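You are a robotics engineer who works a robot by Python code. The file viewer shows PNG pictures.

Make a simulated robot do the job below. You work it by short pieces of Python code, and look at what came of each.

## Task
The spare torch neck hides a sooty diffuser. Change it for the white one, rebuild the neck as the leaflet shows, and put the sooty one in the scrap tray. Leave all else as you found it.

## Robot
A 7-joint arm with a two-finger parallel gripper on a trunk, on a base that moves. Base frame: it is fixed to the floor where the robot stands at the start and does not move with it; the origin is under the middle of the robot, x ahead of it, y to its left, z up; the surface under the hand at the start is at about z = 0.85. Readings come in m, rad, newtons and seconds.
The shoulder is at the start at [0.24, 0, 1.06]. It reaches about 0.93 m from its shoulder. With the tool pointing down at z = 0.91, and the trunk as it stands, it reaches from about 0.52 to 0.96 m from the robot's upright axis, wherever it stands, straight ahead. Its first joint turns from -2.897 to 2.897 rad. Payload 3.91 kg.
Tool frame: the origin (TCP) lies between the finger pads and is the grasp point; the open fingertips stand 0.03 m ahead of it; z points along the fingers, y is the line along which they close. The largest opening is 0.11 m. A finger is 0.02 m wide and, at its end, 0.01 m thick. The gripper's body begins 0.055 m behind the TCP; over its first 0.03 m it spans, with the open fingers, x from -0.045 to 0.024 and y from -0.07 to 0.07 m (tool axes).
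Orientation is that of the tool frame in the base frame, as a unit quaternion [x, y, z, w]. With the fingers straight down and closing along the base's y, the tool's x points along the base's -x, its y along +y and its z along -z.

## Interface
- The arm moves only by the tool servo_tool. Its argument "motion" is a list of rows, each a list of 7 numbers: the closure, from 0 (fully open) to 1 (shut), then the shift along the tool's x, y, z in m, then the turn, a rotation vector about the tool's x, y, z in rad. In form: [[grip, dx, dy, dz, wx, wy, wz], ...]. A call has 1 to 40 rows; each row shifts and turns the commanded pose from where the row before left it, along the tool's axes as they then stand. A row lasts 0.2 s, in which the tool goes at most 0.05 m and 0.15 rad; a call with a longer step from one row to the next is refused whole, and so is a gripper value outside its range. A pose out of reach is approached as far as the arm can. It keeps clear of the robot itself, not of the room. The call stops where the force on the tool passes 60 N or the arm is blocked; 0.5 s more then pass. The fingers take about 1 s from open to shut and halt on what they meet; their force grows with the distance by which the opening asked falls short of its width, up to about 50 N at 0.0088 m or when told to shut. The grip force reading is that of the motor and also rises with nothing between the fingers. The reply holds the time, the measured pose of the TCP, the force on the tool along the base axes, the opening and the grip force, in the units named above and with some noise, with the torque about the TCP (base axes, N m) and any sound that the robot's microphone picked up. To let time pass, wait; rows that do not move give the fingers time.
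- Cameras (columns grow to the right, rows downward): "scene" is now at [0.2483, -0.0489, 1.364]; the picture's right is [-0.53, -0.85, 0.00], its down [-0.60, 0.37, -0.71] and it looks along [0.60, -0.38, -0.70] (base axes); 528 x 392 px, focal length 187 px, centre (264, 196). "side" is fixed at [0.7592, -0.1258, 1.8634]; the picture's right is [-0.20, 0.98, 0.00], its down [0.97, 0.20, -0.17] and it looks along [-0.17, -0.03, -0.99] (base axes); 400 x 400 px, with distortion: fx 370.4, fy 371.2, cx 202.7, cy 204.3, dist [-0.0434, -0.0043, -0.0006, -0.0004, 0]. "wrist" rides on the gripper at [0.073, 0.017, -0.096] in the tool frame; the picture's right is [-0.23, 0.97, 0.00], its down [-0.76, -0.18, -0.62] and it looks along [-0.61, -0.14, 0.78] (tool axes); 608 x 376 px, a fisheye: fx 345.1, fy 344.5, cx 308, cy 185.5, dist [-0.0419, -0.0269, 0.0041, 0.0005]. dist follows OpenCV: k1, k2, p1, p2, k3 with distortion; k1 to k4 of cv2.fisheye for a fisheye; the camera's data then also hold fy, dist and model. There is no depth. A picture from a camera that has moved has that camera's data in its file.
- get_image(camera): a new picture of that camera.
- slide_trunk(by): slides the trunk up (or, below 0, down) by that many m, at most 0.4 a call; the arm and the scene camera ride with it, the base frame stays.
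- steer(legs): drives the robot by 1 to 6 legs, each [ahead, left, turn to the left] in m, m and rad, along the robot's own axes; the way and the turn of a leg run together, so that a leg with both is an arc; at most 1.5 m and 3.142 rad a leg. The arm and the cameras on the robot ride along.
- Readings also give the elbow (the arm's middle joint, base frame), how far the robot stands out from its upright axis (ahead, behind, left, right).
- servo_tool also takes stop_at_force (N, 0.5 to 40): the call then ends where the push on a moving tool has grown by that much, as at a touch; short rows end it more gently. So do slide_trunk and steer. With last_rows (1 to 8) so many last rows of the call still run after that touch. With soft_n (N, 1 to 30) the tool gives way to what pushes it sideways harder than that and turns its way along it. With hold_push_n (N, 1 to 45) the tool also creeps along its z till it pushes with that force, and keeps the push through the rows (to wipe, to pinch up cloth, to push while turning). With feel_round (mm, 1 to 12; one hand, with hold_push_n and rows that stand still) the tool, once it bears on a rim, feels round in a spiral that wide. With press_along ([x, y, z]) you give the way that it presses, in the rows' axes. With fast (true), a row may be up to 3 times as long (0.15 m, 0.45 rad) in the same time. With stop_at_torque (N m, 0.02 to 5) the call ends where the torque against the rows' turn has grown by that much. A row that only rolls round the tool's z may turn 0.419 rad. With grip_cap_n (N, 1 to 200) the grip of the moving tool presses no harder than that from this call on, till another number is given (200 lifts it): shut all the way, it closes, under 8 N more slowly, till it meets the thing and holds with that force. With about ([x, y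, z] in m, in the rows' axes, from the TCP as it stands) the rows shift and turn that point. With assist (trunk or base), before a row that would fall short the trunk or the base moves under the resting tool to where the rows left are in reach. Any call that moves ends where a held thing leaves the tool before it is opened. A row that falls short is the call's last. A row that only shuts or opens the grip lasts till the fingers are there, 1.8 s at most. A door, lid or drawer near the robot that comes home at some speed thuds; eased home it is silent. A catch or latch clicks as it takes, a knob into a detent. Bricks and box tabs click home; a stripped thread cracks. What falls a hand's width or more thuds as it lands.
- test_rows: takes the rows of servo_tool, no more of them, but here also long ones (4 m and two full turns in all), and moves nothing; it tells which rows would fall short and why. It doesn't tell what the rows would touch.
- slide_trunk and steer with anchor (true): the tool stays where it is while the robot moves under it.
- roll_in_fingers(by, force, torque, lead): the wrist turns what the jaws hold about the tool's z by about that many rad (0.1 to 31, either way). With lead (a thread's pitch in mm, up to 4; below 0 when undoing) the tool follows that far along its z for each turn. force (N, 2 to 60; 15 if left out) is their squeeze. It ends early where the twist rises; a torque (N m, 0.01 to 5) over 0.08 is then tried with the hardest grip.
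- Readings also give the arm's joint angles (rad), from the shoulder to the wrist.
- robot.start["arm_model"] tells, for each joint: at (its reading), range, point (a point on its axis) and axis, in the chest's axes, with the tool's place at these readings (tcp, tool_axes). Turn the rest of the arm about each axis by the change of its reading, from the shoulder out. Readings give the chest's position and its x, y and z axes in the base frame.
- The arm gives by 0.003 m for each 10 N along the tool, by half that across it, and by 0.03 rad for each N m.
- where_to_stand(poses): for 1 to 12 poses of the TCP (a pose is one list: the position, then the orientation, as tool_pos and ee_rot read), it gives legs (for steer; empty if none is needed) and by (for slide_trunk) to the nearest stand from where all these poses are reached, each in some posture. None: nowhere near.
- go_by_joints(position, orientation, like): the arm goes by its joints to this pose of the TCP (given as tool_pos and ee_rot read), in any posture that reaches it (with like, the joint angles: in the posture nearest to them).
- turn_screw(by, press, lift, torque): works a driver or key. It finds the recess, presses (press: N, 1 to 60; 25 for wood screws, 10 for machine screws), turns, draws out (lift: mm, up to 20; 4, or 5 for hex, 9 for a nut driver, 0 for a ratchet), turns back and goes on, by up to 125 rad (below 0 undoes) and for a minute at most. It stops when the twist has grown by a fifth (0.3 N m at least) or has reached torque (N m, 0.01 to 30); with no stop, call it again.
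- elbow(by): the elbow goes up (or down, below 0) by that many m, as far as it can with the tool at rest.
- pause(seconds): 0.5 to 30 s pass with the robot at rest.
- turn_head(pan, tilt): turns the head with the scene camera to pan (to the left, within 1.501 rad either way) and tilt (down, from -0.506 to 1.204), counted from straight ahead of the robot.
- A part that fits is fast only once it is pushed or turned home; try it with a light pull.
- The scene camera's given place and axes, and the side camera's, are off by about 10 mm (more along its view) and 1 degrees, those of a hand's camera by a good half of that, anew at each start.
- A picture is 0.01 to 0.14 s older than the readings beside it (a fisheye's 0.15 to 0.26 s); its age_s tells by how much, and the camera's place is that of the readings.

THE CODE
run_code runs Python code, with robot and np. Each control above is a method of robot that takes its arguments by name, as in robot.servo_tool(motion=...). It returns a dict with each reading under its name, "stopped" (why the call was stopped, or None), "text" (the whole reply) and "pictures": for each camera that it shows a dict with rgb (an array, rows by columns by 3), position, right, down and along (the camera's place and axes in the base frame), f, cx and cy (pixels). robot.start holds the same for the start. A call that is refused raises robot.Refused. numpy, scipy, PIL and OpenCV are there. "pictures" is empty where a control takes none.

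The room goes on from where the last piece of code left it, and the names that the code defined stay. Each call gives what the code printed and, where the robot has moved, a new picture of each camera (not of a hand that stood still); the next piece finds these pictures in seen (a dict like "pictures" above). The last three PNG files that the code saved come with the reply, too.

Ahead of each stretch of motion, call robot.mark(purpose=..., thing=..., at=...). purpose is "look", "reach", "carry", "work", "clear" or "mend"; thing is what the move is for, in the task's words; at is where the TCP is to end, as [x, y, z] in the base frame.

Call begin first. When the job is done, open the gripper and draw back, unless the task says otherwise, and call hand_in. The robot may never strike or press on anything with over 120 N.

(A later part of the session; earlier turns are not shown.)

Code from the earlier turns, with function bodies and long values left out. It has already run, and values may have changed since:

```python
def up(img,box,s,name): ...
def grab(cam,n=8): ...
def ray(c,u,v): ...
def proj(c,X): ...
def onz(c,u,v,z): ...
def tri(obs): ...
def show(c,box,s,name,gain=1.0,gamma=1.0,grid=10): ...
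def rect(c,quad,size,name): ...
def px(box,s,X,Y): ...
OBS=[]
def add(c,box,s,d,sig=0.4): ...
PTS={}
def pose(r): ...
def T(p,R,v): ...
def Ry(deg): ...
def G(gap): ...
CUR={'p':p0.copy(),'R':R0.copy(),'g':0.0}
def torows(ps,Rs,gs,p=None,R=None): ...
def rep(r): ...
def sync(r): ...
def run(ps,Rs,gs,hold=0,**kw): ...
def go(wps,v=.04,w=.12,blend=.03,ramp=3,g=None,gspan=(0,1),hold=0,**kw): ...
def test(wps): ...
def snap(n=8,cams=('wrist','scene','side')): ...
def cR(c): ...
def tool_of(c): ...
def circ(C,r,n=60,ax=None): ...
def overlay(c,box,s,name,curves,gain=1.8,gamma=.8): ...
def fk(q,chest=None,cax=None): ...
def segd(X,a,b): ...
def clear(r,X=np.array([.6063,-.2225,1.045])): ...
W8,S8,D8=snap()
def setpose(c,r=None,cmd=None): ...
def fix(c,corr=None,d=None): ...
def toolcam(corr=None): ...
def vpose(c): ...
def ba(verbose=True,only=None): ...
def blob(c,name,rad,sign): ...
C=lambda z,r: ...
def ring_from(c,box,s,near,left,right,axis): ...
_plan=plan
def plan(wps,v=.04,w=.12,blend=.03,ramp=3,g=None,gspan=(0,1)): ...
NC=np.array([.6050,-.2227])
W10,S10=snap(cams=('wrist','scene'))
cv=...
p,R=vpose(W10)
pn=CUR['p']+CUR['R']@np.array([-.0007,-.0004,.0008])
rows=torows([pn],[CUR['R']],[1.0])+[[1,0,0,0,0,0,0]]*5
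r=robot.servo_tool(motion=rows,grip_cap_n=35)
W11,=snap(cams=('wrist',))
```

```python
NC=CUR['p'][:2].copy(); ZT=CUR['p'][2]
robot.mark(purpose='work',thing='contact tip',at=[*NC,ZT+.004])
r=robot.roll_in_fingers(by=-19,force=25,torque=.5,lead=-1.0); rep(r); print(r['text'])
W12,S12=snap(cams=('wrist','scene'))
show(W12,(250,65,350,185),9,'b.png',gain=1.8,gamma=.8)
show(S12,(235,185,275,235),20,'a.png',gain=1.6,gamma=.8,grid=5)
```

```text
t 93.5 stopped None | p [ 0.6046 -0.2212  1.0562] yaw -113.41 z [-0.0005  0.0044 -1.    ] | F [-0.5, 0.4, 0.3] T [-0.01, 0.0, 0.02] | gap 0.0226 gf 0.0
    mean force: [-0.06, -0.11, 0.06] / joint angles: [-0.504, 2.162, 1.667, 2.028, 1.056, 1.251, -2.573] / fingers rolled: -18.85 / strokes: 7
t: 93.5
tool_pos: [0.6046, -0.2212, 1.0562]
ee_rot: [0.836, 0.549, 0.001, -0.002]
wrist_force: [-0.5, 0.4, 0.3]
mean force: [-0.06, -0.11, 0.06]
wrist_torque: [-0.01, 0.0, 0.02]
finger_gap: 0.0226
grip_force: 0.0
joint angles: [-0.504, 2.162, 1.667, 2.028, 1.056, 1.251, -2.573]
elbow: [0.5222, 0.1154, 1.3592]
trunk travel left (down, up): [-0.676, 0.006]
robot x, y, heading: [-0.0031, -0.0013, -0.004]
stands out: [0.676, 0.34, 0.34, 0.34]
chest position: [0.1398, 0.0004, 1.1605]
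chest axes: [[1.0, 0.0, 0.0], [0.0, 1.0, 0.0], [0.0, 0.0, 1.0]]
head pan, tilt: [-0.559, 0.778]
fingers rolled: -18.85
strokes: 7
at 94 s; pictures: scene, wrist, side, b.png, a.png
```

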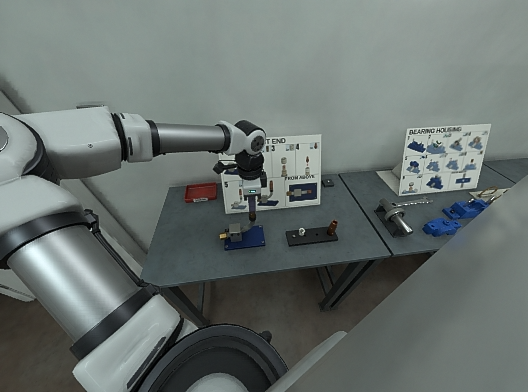

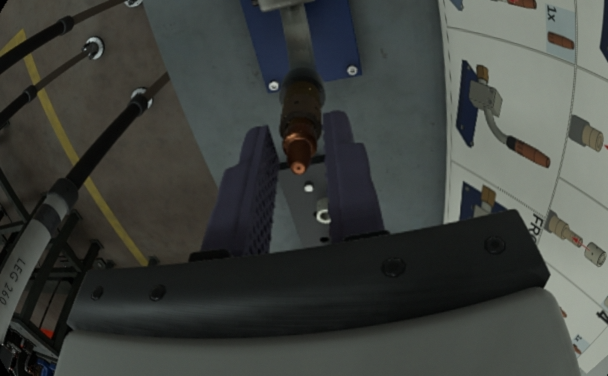

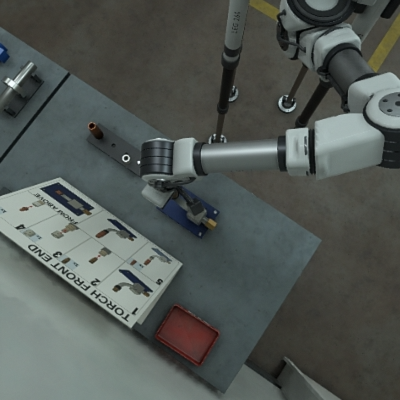

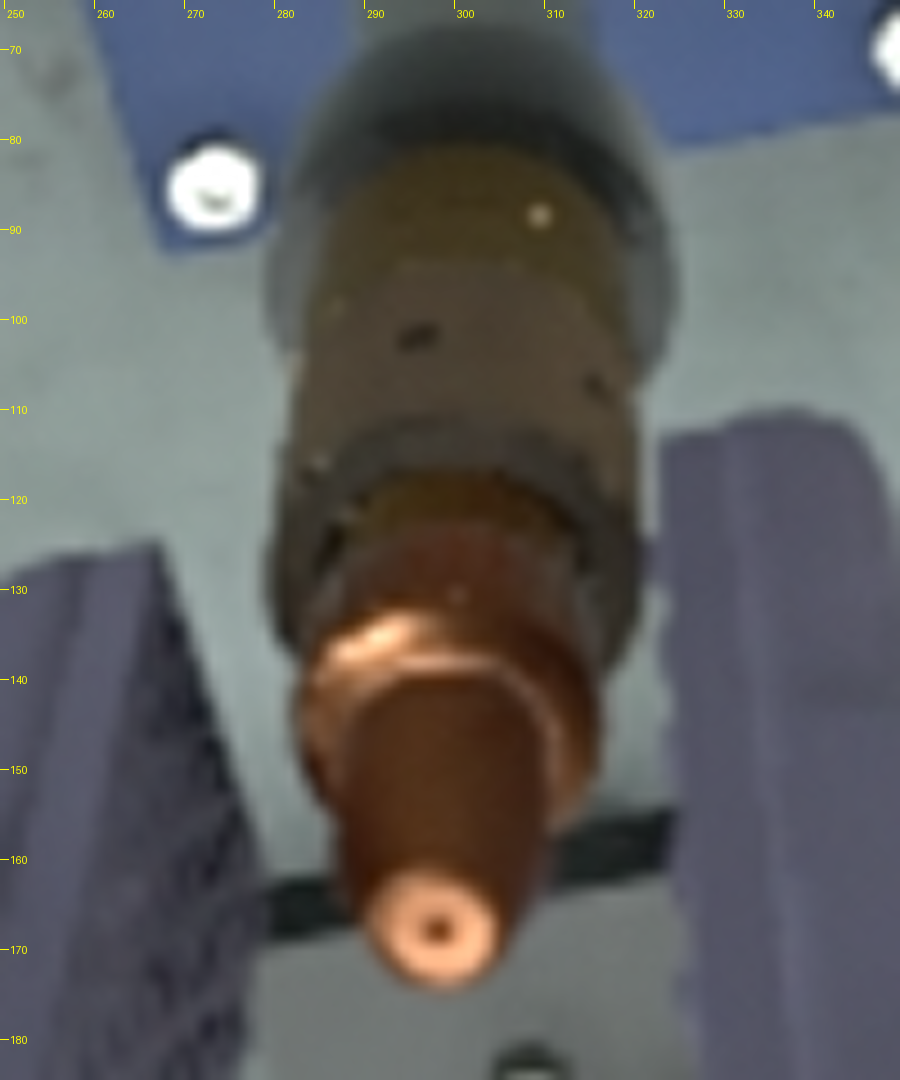

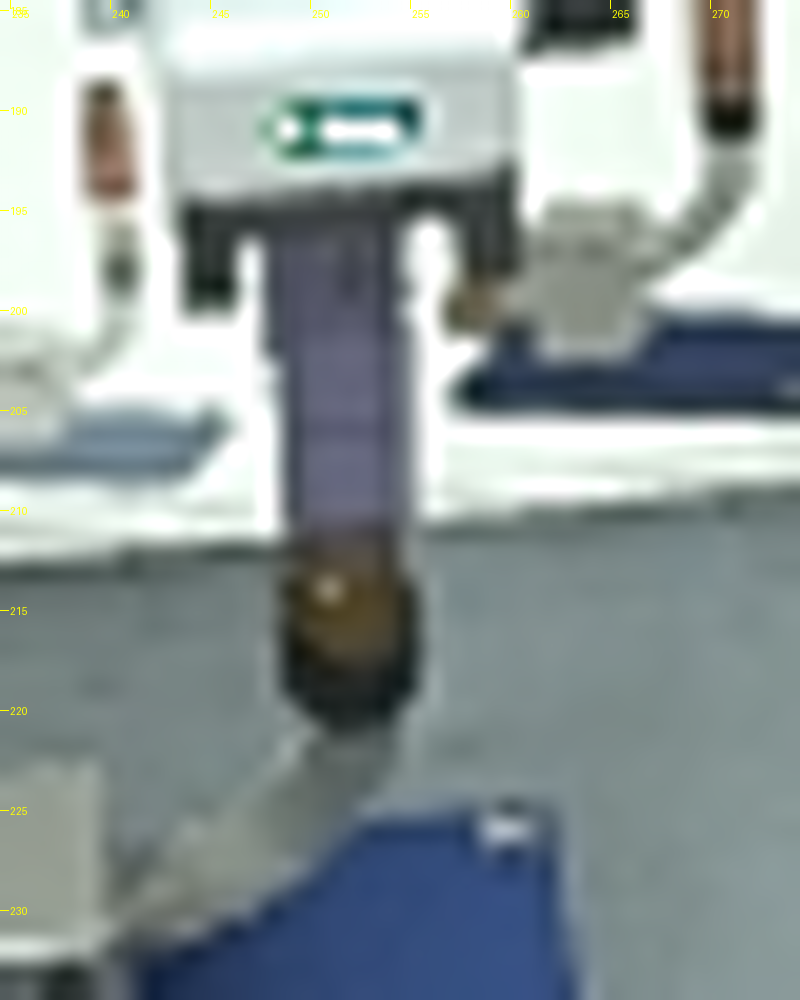

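```python
for nm,rad in (('sFR',8),('sNR',7.5)):
    uv=blob(W12,nm,rad,1); print(nm,np.round(uv,1),np.round(uv-proj(fix(W12),PTS[nm])[0],1)); OBS.append((W12,nm,uv,.5))
for nm,rad,sg_ in (('peg',7,1),):
    uv=blob(W12,nm,rad,sg_); print(nm,np.round(uv,1),np.round(uv-proj(fix(W12),PTS[nm])[0],1))
ba(only=['tip','hA','wd'])
def on_axis(c,uv,axis):
    o,d=ray(fix(c),*uv); s=(np.array(axis[:2])-o[:2])@d[:2]/(d[:2]@d[:2]); X=o+s*d; return X[2],X[:2]-axis[:2]
print('tip top',on_axis(W12,px((250,65),9,438,929),PTS['tip']))
print('diffuser top',ring_from(W12,(250,65),9,(455,418),(265,600),(645,600),PTS['tip']))
print('diffuser bottom',ring_from(W12,(250,65),9,(455,260),(290,430),(636,430),PTS['tip']))
print('brass foot',ring_from(W12,(250,65),9,(455,466),(340,590),(575,590),PTS['tip']))
print('collar bottom',ring_from(W12,(250,65),9,(455,528),(297,720),(600,720),PTS['tip']))
```

```text
sFR [351.8  70.3] [-0.8  0.8]
sNR [273.3  85.6] [-0.9  0.1]
peg [308.3 188.1] [-1.   0.4]
cost 35.7 342 finger [0.0096 0.0007 0.0302]
wrist [ 0.0033  0.002  -0.0062  0.003   0.0041 -0.0039] [0.0002 0.0005 0.0009 0.0021 0.0015 0.0015]
scene [-0.0027  0.0002 -0.0077 -0.0058 -0.0002 -0.0133] [0.0017 0.0021 0.0017 0.0039 0.0028 0.0027]
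side [ 0.0044  0.0025  0.0062 -0.0095  0.0027  0.0088] [0.0028 0.0031 0.0029 0.0033 0.003  0.0026]
hA [ 0.4826 -0.4299  0.864 ] [0.0005 0.0004 0.0011]
tip [ 0.6057 -0.2221  1.0447] [0.0003 0.0003 0.0009]
wd [ 0.5169 -0.3816  0.8839] [0.0005 0.0004 0.0011]
view [ 0.4753 -0.2872  1.226 ] [ 0.1  0.1  0.4 -0.  -0.8 -0.3] minus cmd 
view [ 0.6071 -0.2229  1.0947] [ 0.1 -0.   0.6 -0.8  0.4  0.1] minus cmd 
view [ 0.4612 -0.4766  0.924 ] [-0.3  0.1  1.8  0.3  0.2  1.1] minus cmd [-0.4  1.1  2. ]
view [ 0.461  -0.4771  0.9044] [ 0.2  0.  -0.4 -0.  -0.  -0.5] minus cmd [-0.6  0.6 -0.8]
view [ 0.4613 -0.4767  1.0035] [ 0.2  0.4 -0.6  0.2 -0.1 -0.4] minus cmd [-0.3  1.  -1.7]
view [ 0.6057 -0.2232  1.0205] [-0.2 -0.3  0.3 -0.2  0.7  0.3] minus cmd 
view [ 0.606  -0.2221  1.0207] [-0.3 -0.2 -0.5 -1.1 -0.3  0.4] minus cmd 
view [ 0.607  -0.222   1.0879] [ 0.1 -0.3 -0.  -0.6  0.6  0.2] minus cmd [ 0.7  0.5 -0.1]
view [ 0.6061 -0.222   1.0464] [-0.1  0.1 -0.2  1.  -0.2 -0.2] minus cmd 
view [ 0.605  -0.2225  1.0524] [-0.1  0.4 -0.2 -0.1 -0.  -0.3] minus cmd [ 0.   0.2 -0.6]
view [ 0.6054 -0.2219  1.0566] [ 0.2 -0.1 -0.  -0.2 -0.5  0.4] minus cmd 
tip top (np.float64(1.0496038573997473), array([-0.00028899,  0.00023615]))
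diffuser top [1.01926464 0.00970874]
diffuser bottom [0.99907078 0.00981088]
brass foot [1.01736863 0.00606222]
collar bottom [1.02675041 0.00742912]
at 94 s; pictures: none, as the robot has not moved
```

```python
Wx,=snap(n=24,cams=('wrist',))
show(Wx,(274,100,326,150),20,'a.png',gain=3.5,gamma=.9,grid=5)
show(W10,(274,104,326,154),20,'b.png',gain=3.5,gamma=.9,grid=5)
show(W12,(555,105,608,275),7,'c.png',gain=1.8,gamma=1.1)
```

```text
at 94 s; pictures: a.png, b.png, c.png
```

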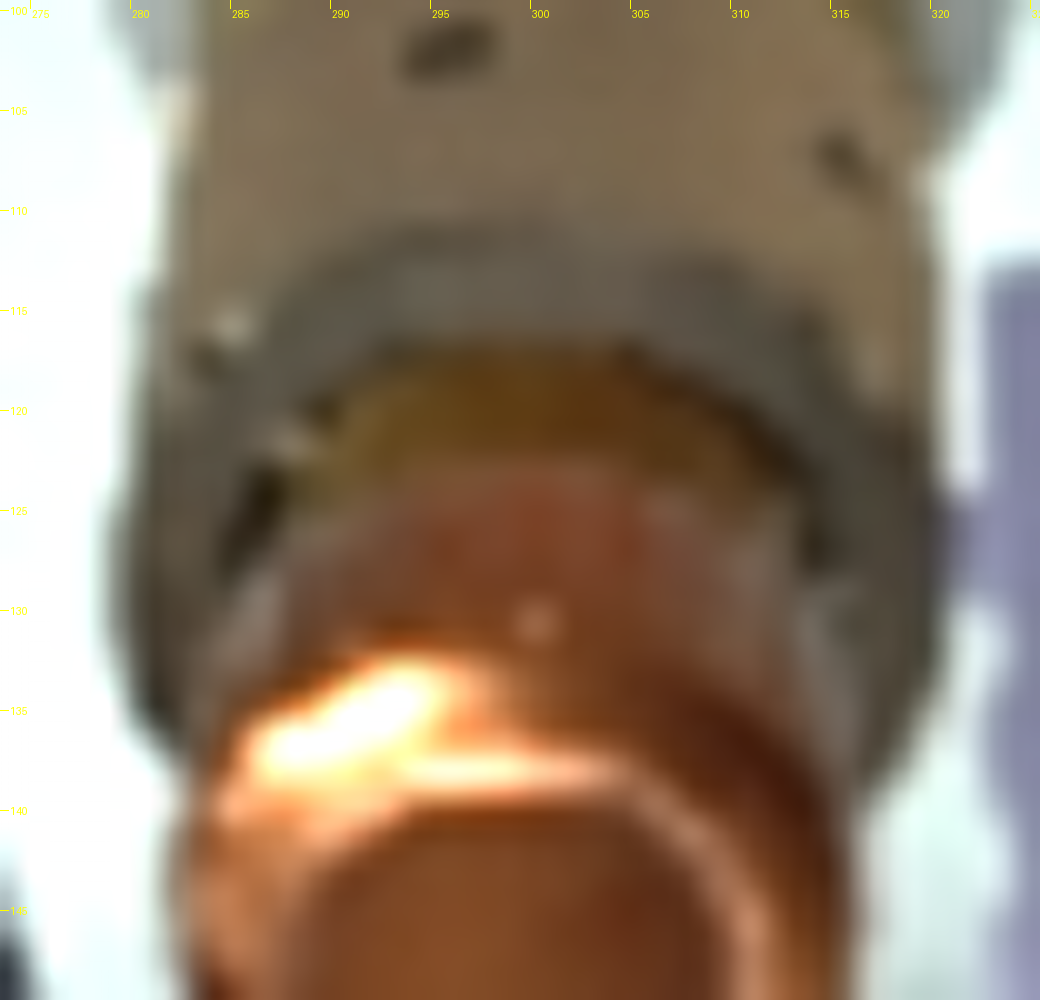

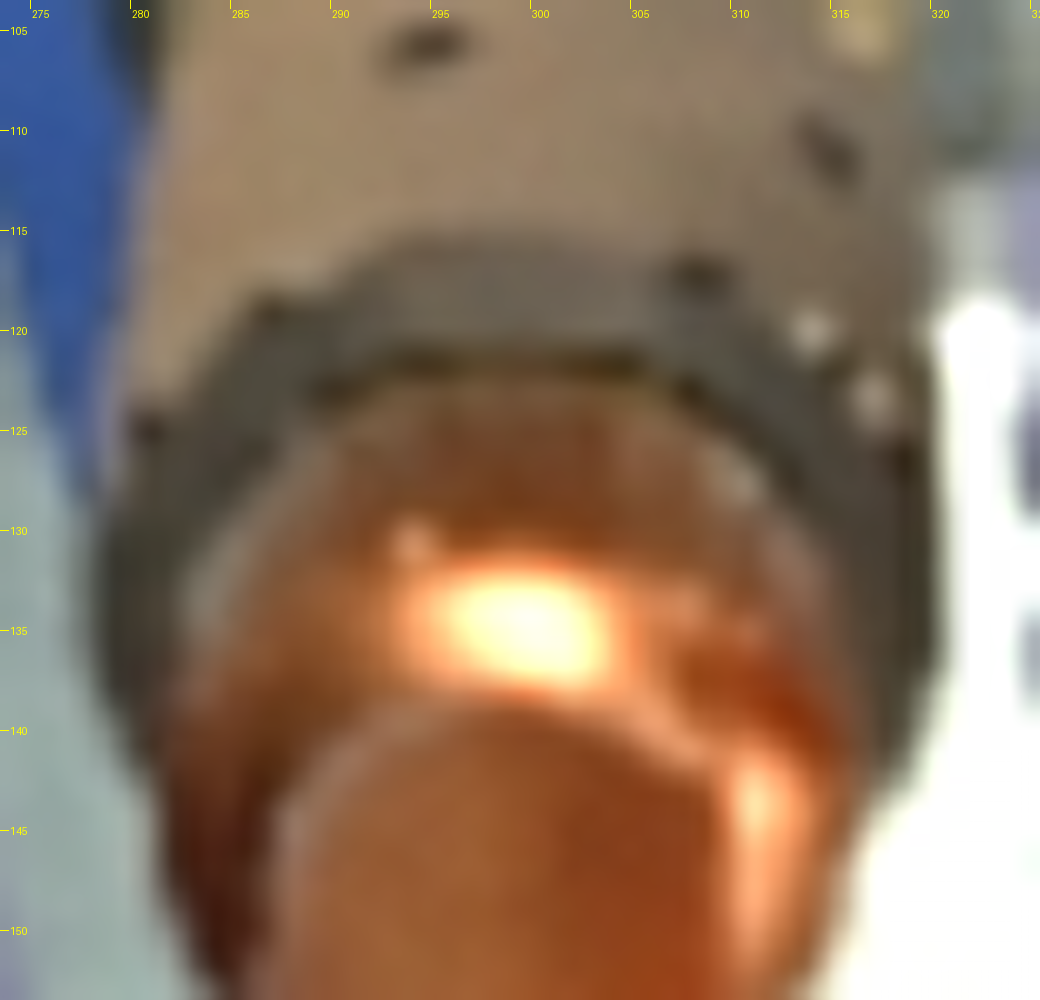

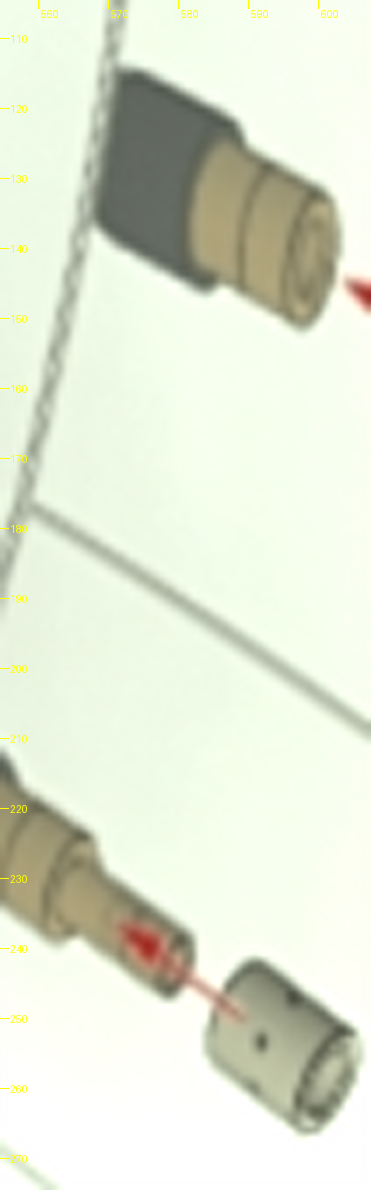

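```python
r=robot.roll_in_fingers(by=-12.6,force=25,torque=.5,lead=-1.2); rep(r); print(r['text'])
W13,S13=snap(n=16,cams=('wrist','scene'))
show(W13,(250,55,350,185),8,'b.png',gain=2.2,gamma=.8)
show(W13,(274,95,326,150),20,'a.png',gain=3.5,gamma=.9,grid=5)
```

```text
t 157.1 stopped None | p [ 0.6064 -0.2222  1.0597] yaw 133.59 z [-0.0118  0.0029 -0.9999] | F [-0.4, 0.1, -0.1] T [0.01, -0.01, 0.01] | gap 0.0226 gf 0.1
    mean force: [0.06, 0.08, 0.35] / joint angles: [-0.504, 1.871, 1.478, 2.021, 1.251, 1.525, -0.716] / fingers rolled: -10.594 / strokes: 6
t: 157.1
tool_pos: [0.6064, -0.2222, 1.0597]
ee_rot: [0.919, -0.394, -0.006, 0.001]
wrist_force: [-0.4, 0.1, -0.1]
mean force: [0.06, 0.08, 0.35]
wrist_torque: [0.01, -0.01, 0.01]
finger_gap: 0.0226
grip_force: 0.1
joint angles: [-0.504, 1.871, 1.478, 2.021, 1.251, 1.525, -0.716]
elbow: [0.5565, 0.1365, 1.268]
trunk travel left (down, up): [-0.677, 0.006]
robot x, y, heading: [-0.0031, -0.0013, -0.004]
stands out: [0.666, 0.34, 0.34, 0.34]
chest position: [0.1398, 0.0004, 1.1605]
chest axes: [[1.0, 0.0, 0.0], [0.0, 1.0, 0.0], [0.0, 0.0, 1.0]]
head pan, tilt: [-0.559, 0.778]
fingers rolled: -10.594
strokes: 6
at 157 s; pictures: scene, wrist, side, b.png, a.png
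```

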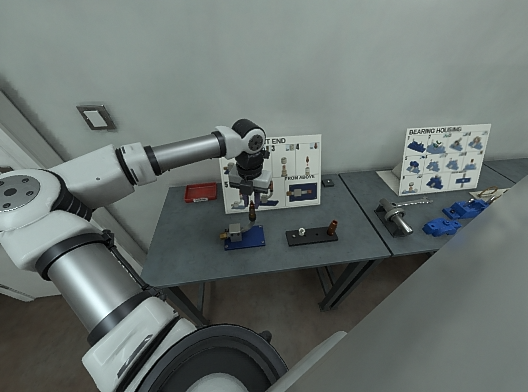

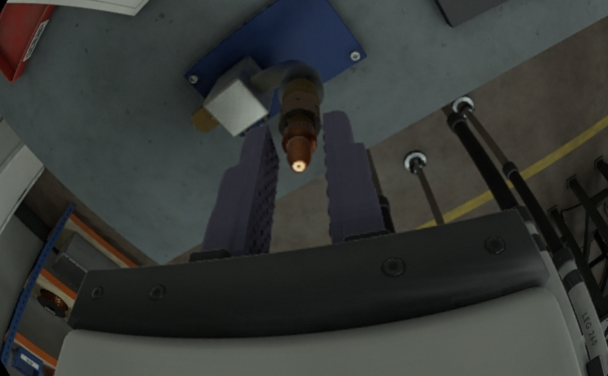

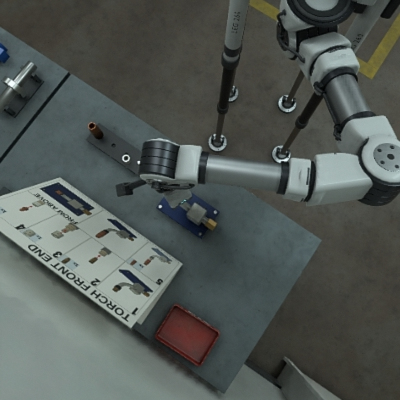

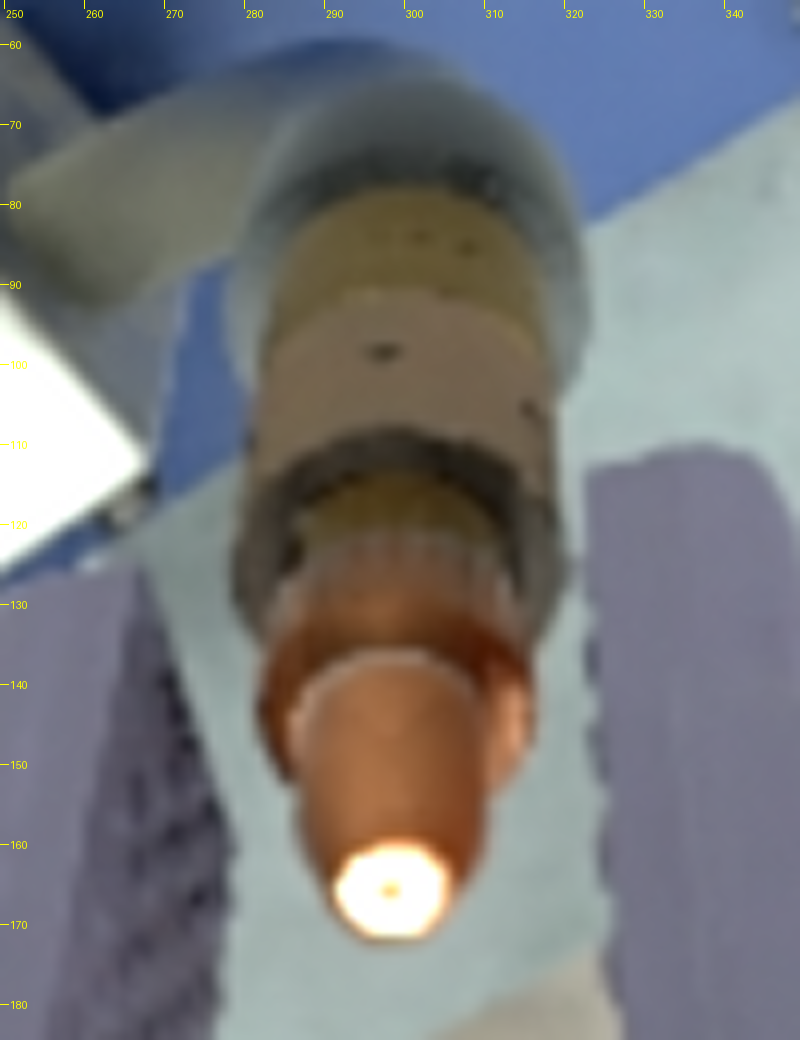

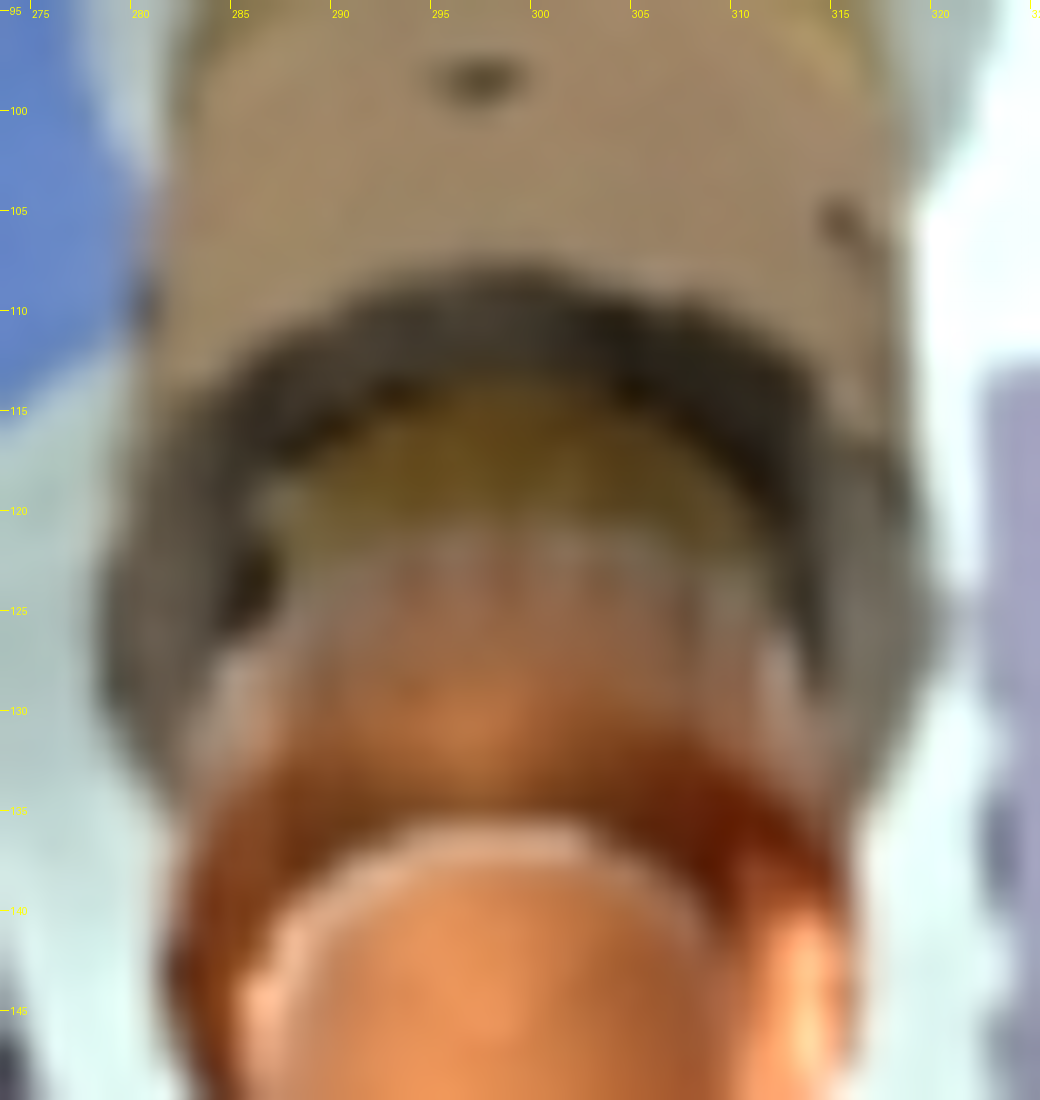

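```python
for nm,rad in (('sFR',7),('sNR',7.5),('sNL',6)):
    q=proj(fix(W13),PTS[nm])[0]; print(nm,q)
for nm,rad in (('sNR',7.5),('sFL',6)):
    uv=blob(W13,nm,rad,1); print(nm,np.round(uv,1),np.round(uv-proj(fix(W13),PTS[nm])[0],1)); OBS.append((W13,nm,uv,.5))
ba(verbose=False); print(vpose(W13))
print('tip top',on_axis(W13,px((250,55),8,390,890),PTS['tip']))
print('diffuser top',ring_from(W13,(250,55),8,(392,428),(230,570),(568,570),PTS['tip']))
print('diffuser bottom',ring_from(W13,(250,55),8,(400,290),(255,430),(556,430),PTS['tip']))
print('brass foot',ring_from(W13,(250,55),8,(395,473),(297,590),(503,590),PTS['tip']))
print('collar bottom',ring_from(W13,(250,55),8,(395,532),(258,720),(533,720),PTS['tip']))
show(S13,(238,190,266,226),28,'a.png',gain=1.8,gamma=.8,grid=5)
overlay(W13,(250,55,350,185),8,'b.png',[C(1.018,.0097),C(.998,.0097),C(.979,.0099),C(1.021,.006),C(1.018,.006)],gain=2.2)
```

```text
sFR [306.66809661  -8.5543863 ]
sNR [354.16744206  55.26094566]
sNL [240.3682377  130.90493758]
sNR [354.9  55.7] [0.8 0.4]
sFL [193.1  78.8] [1.1 0.3]
(array([ 0.60591067, -0.2222546 ,  1.05944096]), array([[ 0.68991195, -0.72381868, -0.01039322],
       [-0.7238346 , -0.68996773,  0.00282864],
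       [-0.00921841,  0.00557146, -0.99994199]]))
tip top (np.float64(1.0507478023986905), array([0.00017029, 0.00009286]))
diffuser top [1.01934031 0.00986429]
diffuser bottom [0.99877795 0.00974884]
brass foot [1.01754368 0.00606554]
collar bottom [1.02787378 0.00766318]
at 157 s; pictures: a.png, b.png
```

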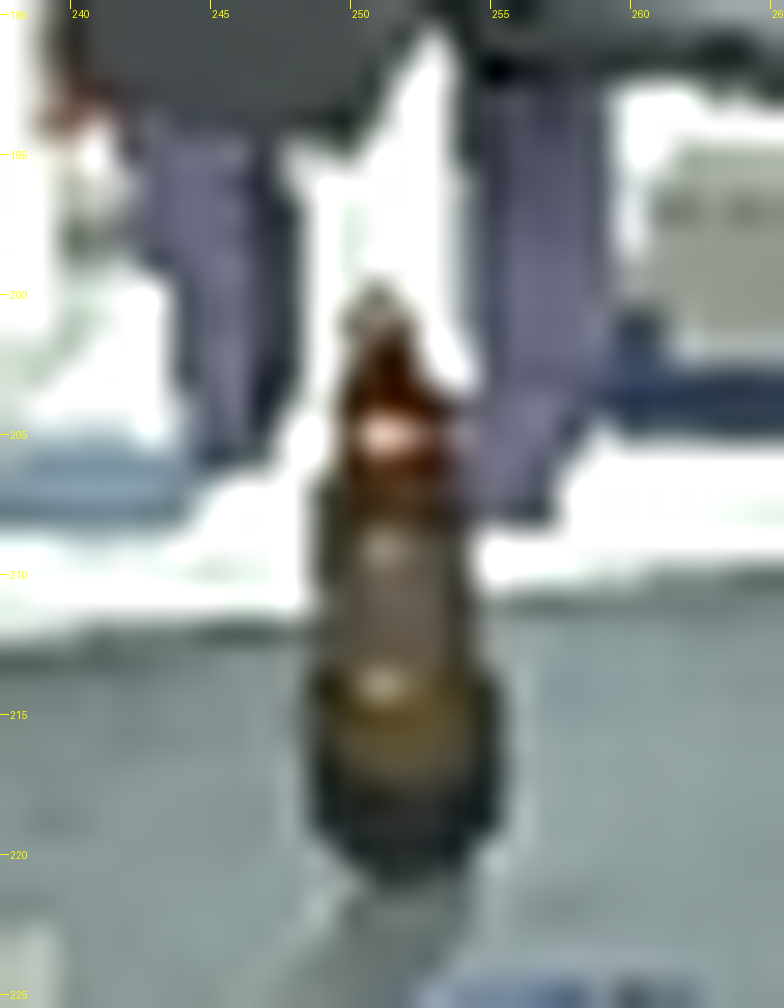

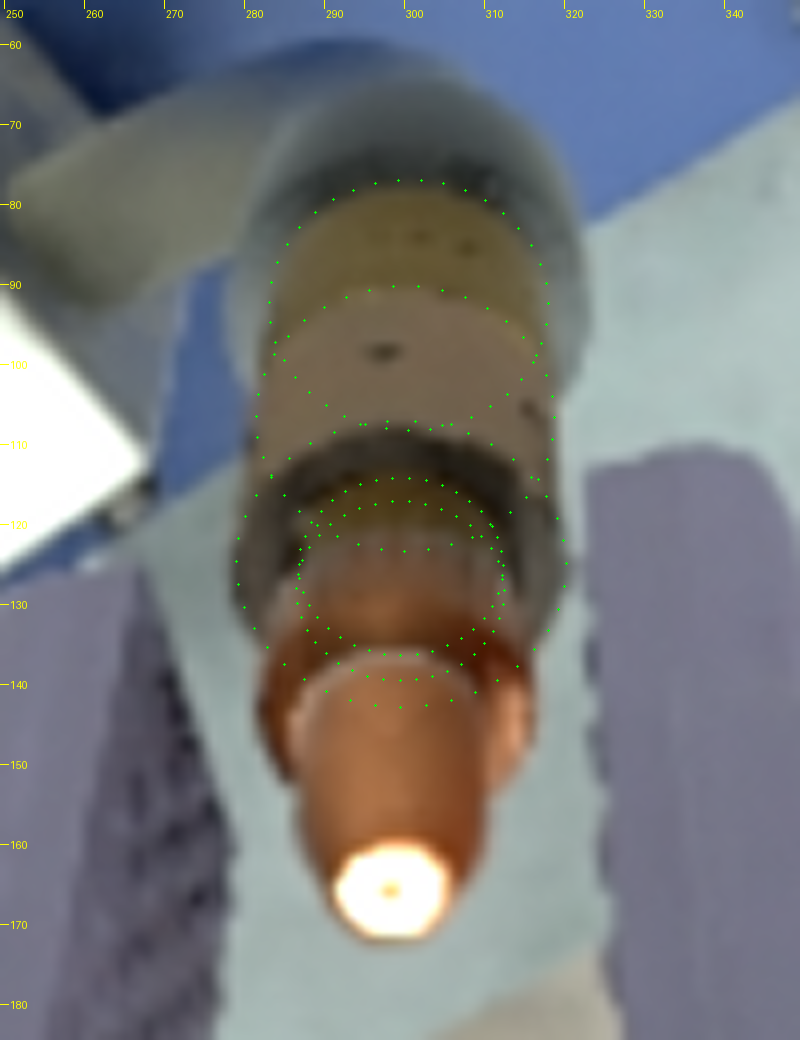

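```python
def on_cyl(c,uv,axis,rad):
    o,d=ray(fix(c),*uv); a=d[:2]@d[:2]; e=o[:2]-axis[:2]; b=e@d[:2]; disc=b*b-a*(e@e-rad*rad)
    s=(-b-np.sqrt(max(disc,0)))/a; X=o+s*d; return np.round(X[2],4),np.round(np.degrees(np.arctan2(*(X[:2]-axis[:2])[::-1])),0),disc>0
print('diffuser glint',on_cyl(W12,(285,115.8),PTS['tip'],.0096),'brass glint',[on_cyl(W12,(288,121.3),PTS['tip'],q) for q in (.0056,.006,.0065)])
rows=[[G(.0226),0,0,.0015,0,0,0]]
r=robot.servo_tool(motion=rows); rep(r)
r=robot.roll_in_fingers(by=-19,force=25,torque=.5,lead=-1.0); rep(r); print(r['text'])
W14,S14=snap(n=16,cams=('wrist','scene'))
show(W14,(250,55,350,185),8,'b.png',gain=2.2,gamma=.8)
show(S14,(238,186,266,226),26,'a.png',gain=1.8,gamma=.8,grid=5)
```

```text
diffuser glint (np.float64(1.0178), np.float64(101.0), np.True_) brass glint [(np.float64(1.0124), np.float64(136.0), np.False_), (np.float64(1.0124), np.float64(136.0), np.False_), (np.float64(1.016), np.float64(119.0), np.True_)]
t 157.5 stopped None | p [ 0.6053 -0.2229  1.0578] yaw 133.59 z [-0.0118  0.0029 -0.9999] | F [-0.8, -0.2, 0.7] T [-0.03, 0.05, 0.0] | gap 0.0226 gf 0.0
    joint angles: [-0.504, 1.869, 1.48, 2.023, 1.253, 1.524, -0.716] / joints allow a turn about the tool's z of: [3.665, -2.269]
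t 222.6 stopped None | p [ 0.606  -0.2232  1.0596] yaw 130.71 z [-0.0053 -0.002  -1.    ] | F [-0.2, -0.4, -0.3] T [0.01, 0.05, 0.0] | gap 0.0225 gf 0.0
    mean force: [-0.01, 0.04, -0.33] / joint angles: [-0.501, 1.812, 1.438, 2.025, 1.292, 1.58, -0.681] / fingers rolled: -9.372 / strokes: 8
t: 222.6
tool_pos: [0.606, -0.2232, 1.0596]
ee_rot: [0.909, -0.417, -0.002, 0.002]
wrist_force: [-0.2, -0.4, -0.3]
mean force: [-0.01, 0.04, -0.33]
wrist_torque: [0.01, 0.05, 0.0]
finger_gap: 0.0225
grip_force: 0.0
joint angles: [-0.501, 1.812, 1.438, 2.025, 1.292, 1.58, -0.681]
elbow: [0.5606, 0.1347, 1.2545]
trunk travel left (down, up): [-0.676, 0.006]
robot x, y, heading: [-0.0031, -0.0013, -0.004]
stands out: [0.665, 0.34, 0.34, 0.34]
chest position: [0.1398, 0.0004, 1.16]
chest axes: [[1.0, 0.0, 0.0], [0.0, 1.0, 0.0], [0.0, 0.0, 1.0]]
head pan, tilt: [-0.559, 0.778]
fingers rolled: -9.372
strokes: 8
at 223 s; pictures: scene, wrist, side, b.png, a.png
```

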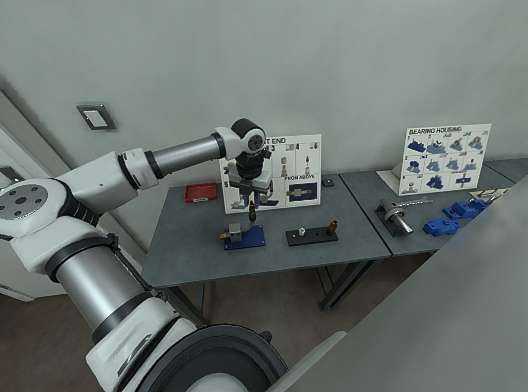

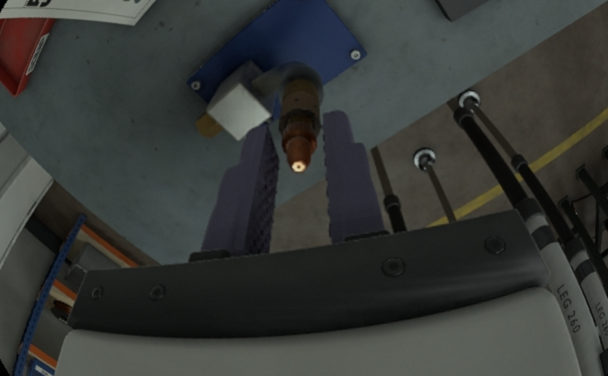

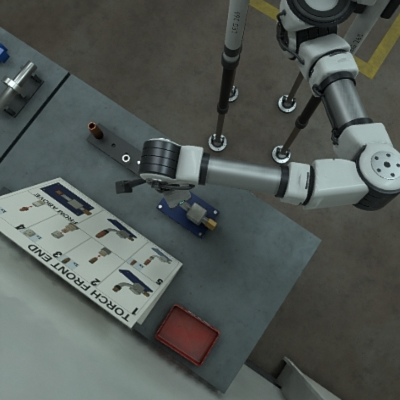

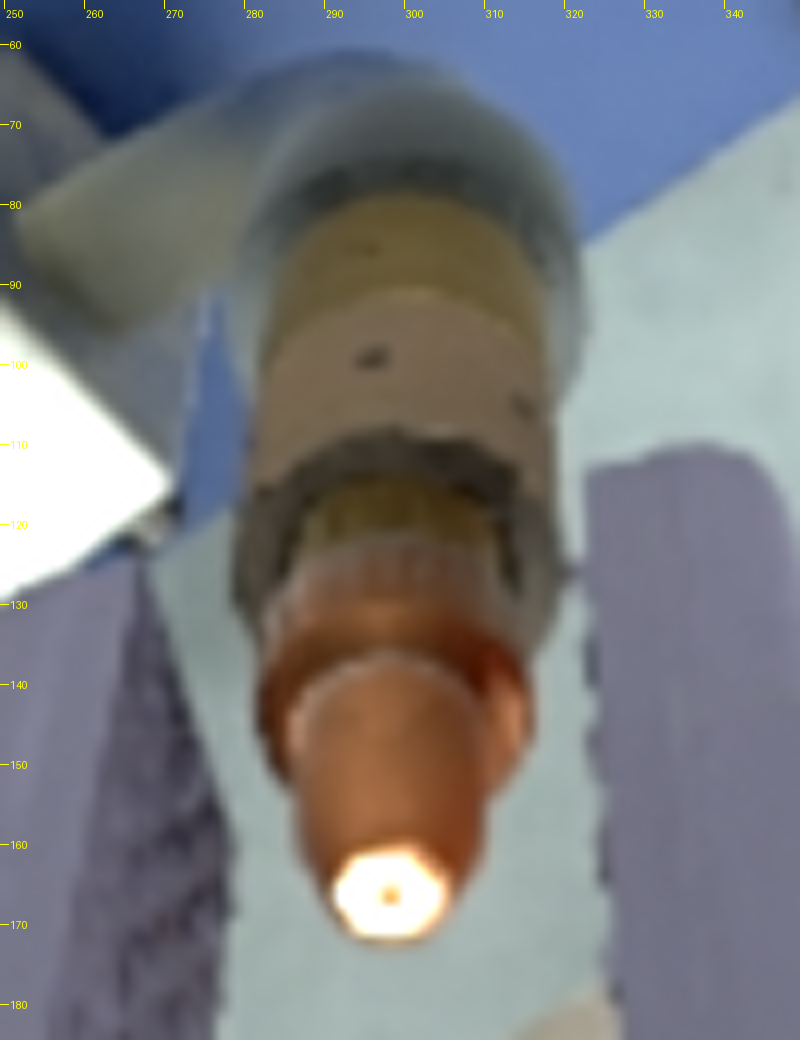

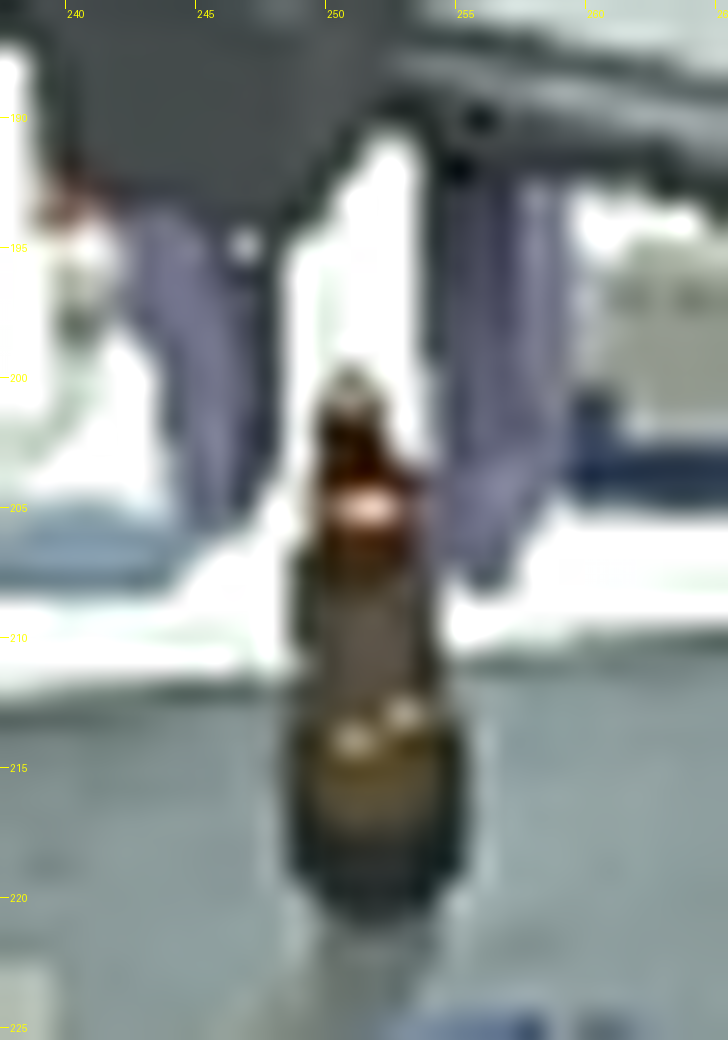

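```python
def avgpose(rs): return np.mean([pose(q)[0] for q in rs],0)
setpose(W14)
for nm,rad in (('sNR',7.5),('sFL',6)):
    uv=blob(W14,nm,rad,1); OBS.append((W14,nm,uv,.5))
ba(verbose=False); p,R=vpose(W14); print(p,R[:,2],'tip axis in tool',R.T@(np.r_[PTS['tip'][:2],1.03]-p),on_axis(W14,px((250,55),8,390,895),PTS['tip']))
CUR['p'],CUR['R']=p.copy(),R.copy(); CUR['g']=G(.0226)
YAW=130.7
pn=np.array([*PTS['tip'][:2],1.0578])
rows=torows([pn],[Ry(YAW)],[G(.0226)])+[[1,0,0,0,0,0,0]]*5
r=robot.servo_tool(motion=rows,grip_cap_n=30); CUR['p']=pn; CUR['R']=Ry(YAW); CUR['g']=1.; rep(r)
print('F tool',CUR['R'].T@np.array(r['wrist_force']),CUR['R'].T@np.array(r['mean force']))
W15,=snap(cams=('wrist',))
ps=[pn+[0,0,z] for z in (.001,.002,.003,.004,.0055,.007)]
r=run(ps,[Ry(YAW)]*len(ps),[1]*len(ps),hold=2,stop_at_force=8)
W16,S16=snap(n=16,cams=('wrist','scene'))
show(W15,(250,55,350,185),8,'a.png',gain=2.2,gamma=.8)
show(W16,(250,55,350,185),8,'b.png',gain=2.2,gamma=.8)
```

```text
[ 0.6056565  -0.22292531  1.05947277] [-0.00600853 -0.00145804 -0.99998089] tip axis in tool [-0.00059477 -0.00068118  0.02947126] (np.float64(1.0505071045727554), array([-0.00028924, -0.00013799]))
t 224.3 stopped None | p [ 0.6062 -0.2216  1.0575] yaw 130.71 z [-0.008 -0.003 -1.   ] | F [0.5, 0.5, 0.7] T [-0.02, -0.01, 0.0] | gap 0.0135 gf 27.9
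    mean force: [0.48, 0.4, 0.36] / joint angles: [-0.501, 1.81, 1.443, 2.025, 1.295, 1.576, -0.681] / joints allow a turn about the tool's z of: [3.665, -2.443]
F tool [-0.05301797 -0.70511637 -0.7       ] [ 0.0097535  -0.62474384 -0.36      ]
t 226.1 stopped None | p [ 0.6061 -0.2216  1.0648] yaw 130.71 z [-0.008 -0.003 -1.   ] | F [-0.6, -0.7, -0.6] T [0.04, -0.02, -0.02] | gap 0.0135 gf 28.6
    mean force: [-0.23, -0.01, -0.61] / joint angles: [-0.501, 1.819, 1.429, 2.019, 1.281, 1.587, -0.677] / joints allow a turn about the tool's z of: [3.665, -2.443]
at 226 s; pictures: scene, wrist, side, a.png, b.png
```

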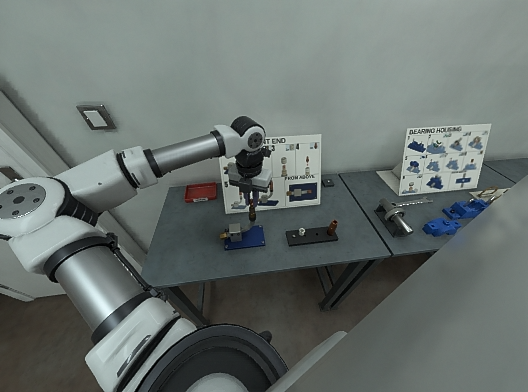

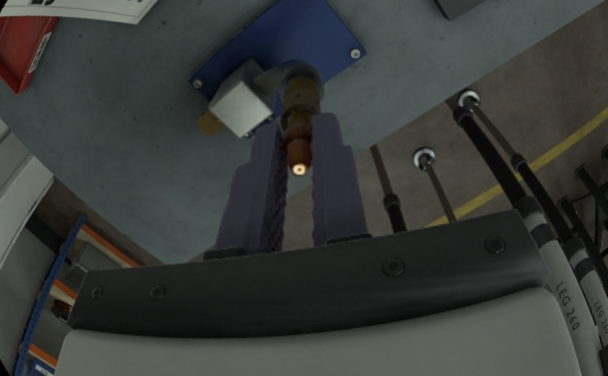

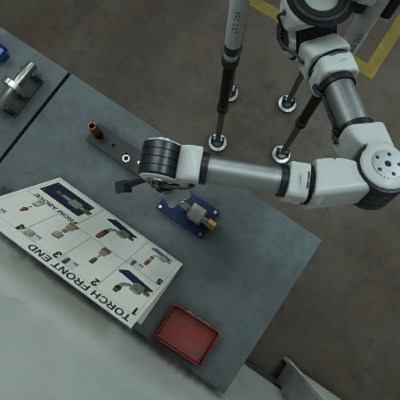

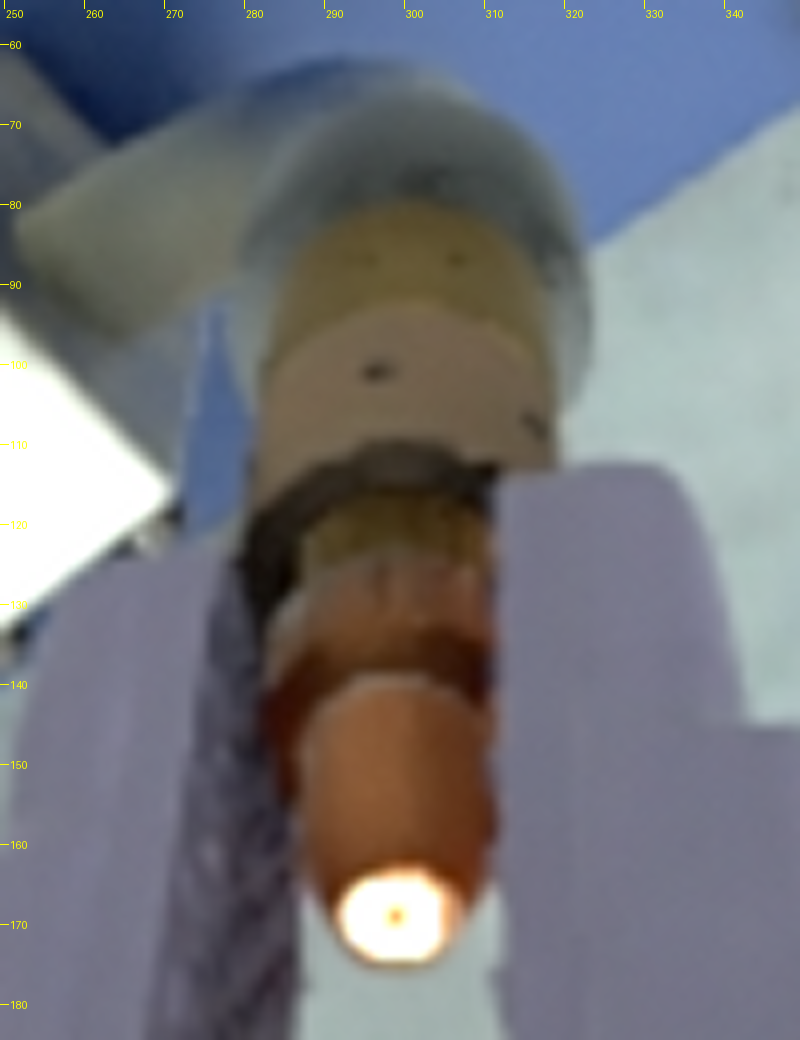

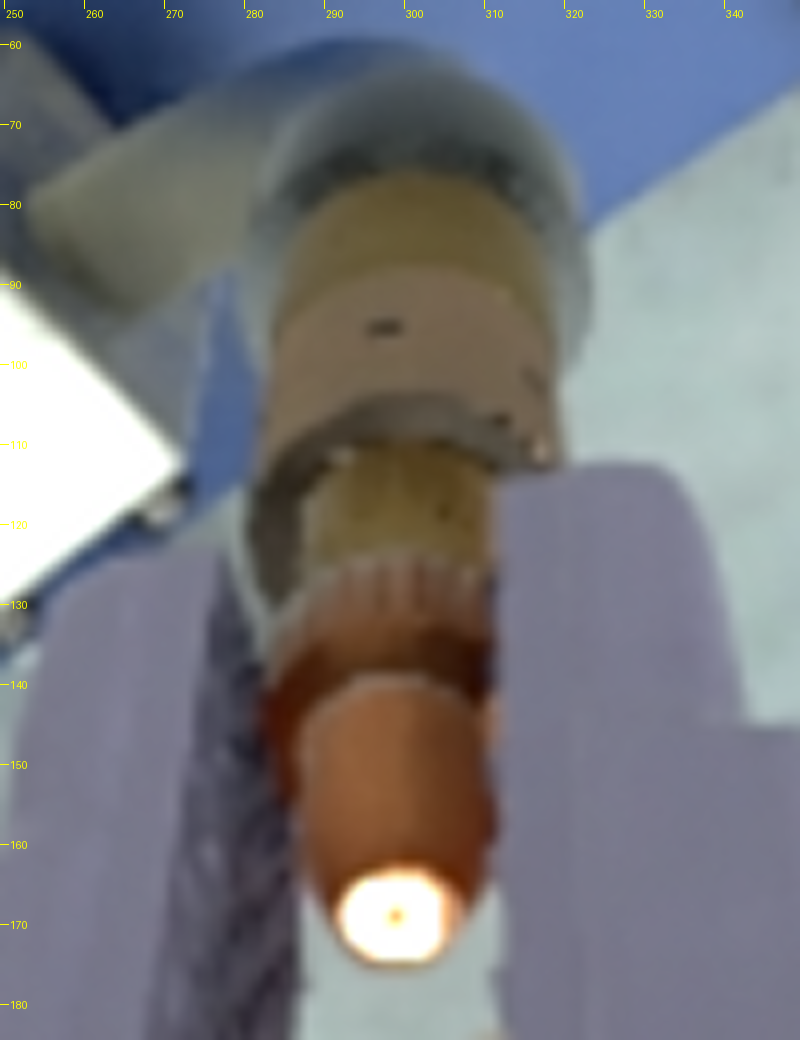

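```python
HA=PTS['hA'].copy()
robot.mark(purpose='carry',thing='contact tip with its holder',at=[HA[0],HA[1],.917])
pn=CUR['p'].copy()
r=go([([pn[0],pn[1],1.10],Ry(YAW))],v=.008,ramp=2,hold=2)
W17,S17,D17=snap(n=16); W17['cmd']=(CUR['p'].copy(),CUR['R'].copy())
show(W17,(255,40,345,185),7,'a.png',gain=2.2,gamma=.8)
show(S17,(236,180,268,226),22,'b.png',gain=1.6,gamma=.9,grid=5)
```

```text
t 227.8 stopped None | p [ 0.6047 -0.2217  1.0999] yaw 130.71 z [-0.008 -0.003 -1.   ] | F [0.1, -0.7, -0.6] T [0.01, -0.02, 0.0] | gap 0.0135 gf 28.5
    mean force: [0.03, 0.51, -0.41] / joint angles: [-0.503, 1.861, 1.367, 1.986, 1.218, 1.63, -0.665] / joints allow a turn about the tool's z of: [3.665, -2.443]
at 228 s; pictures: scene, wrist, side, a.png, b.png
```

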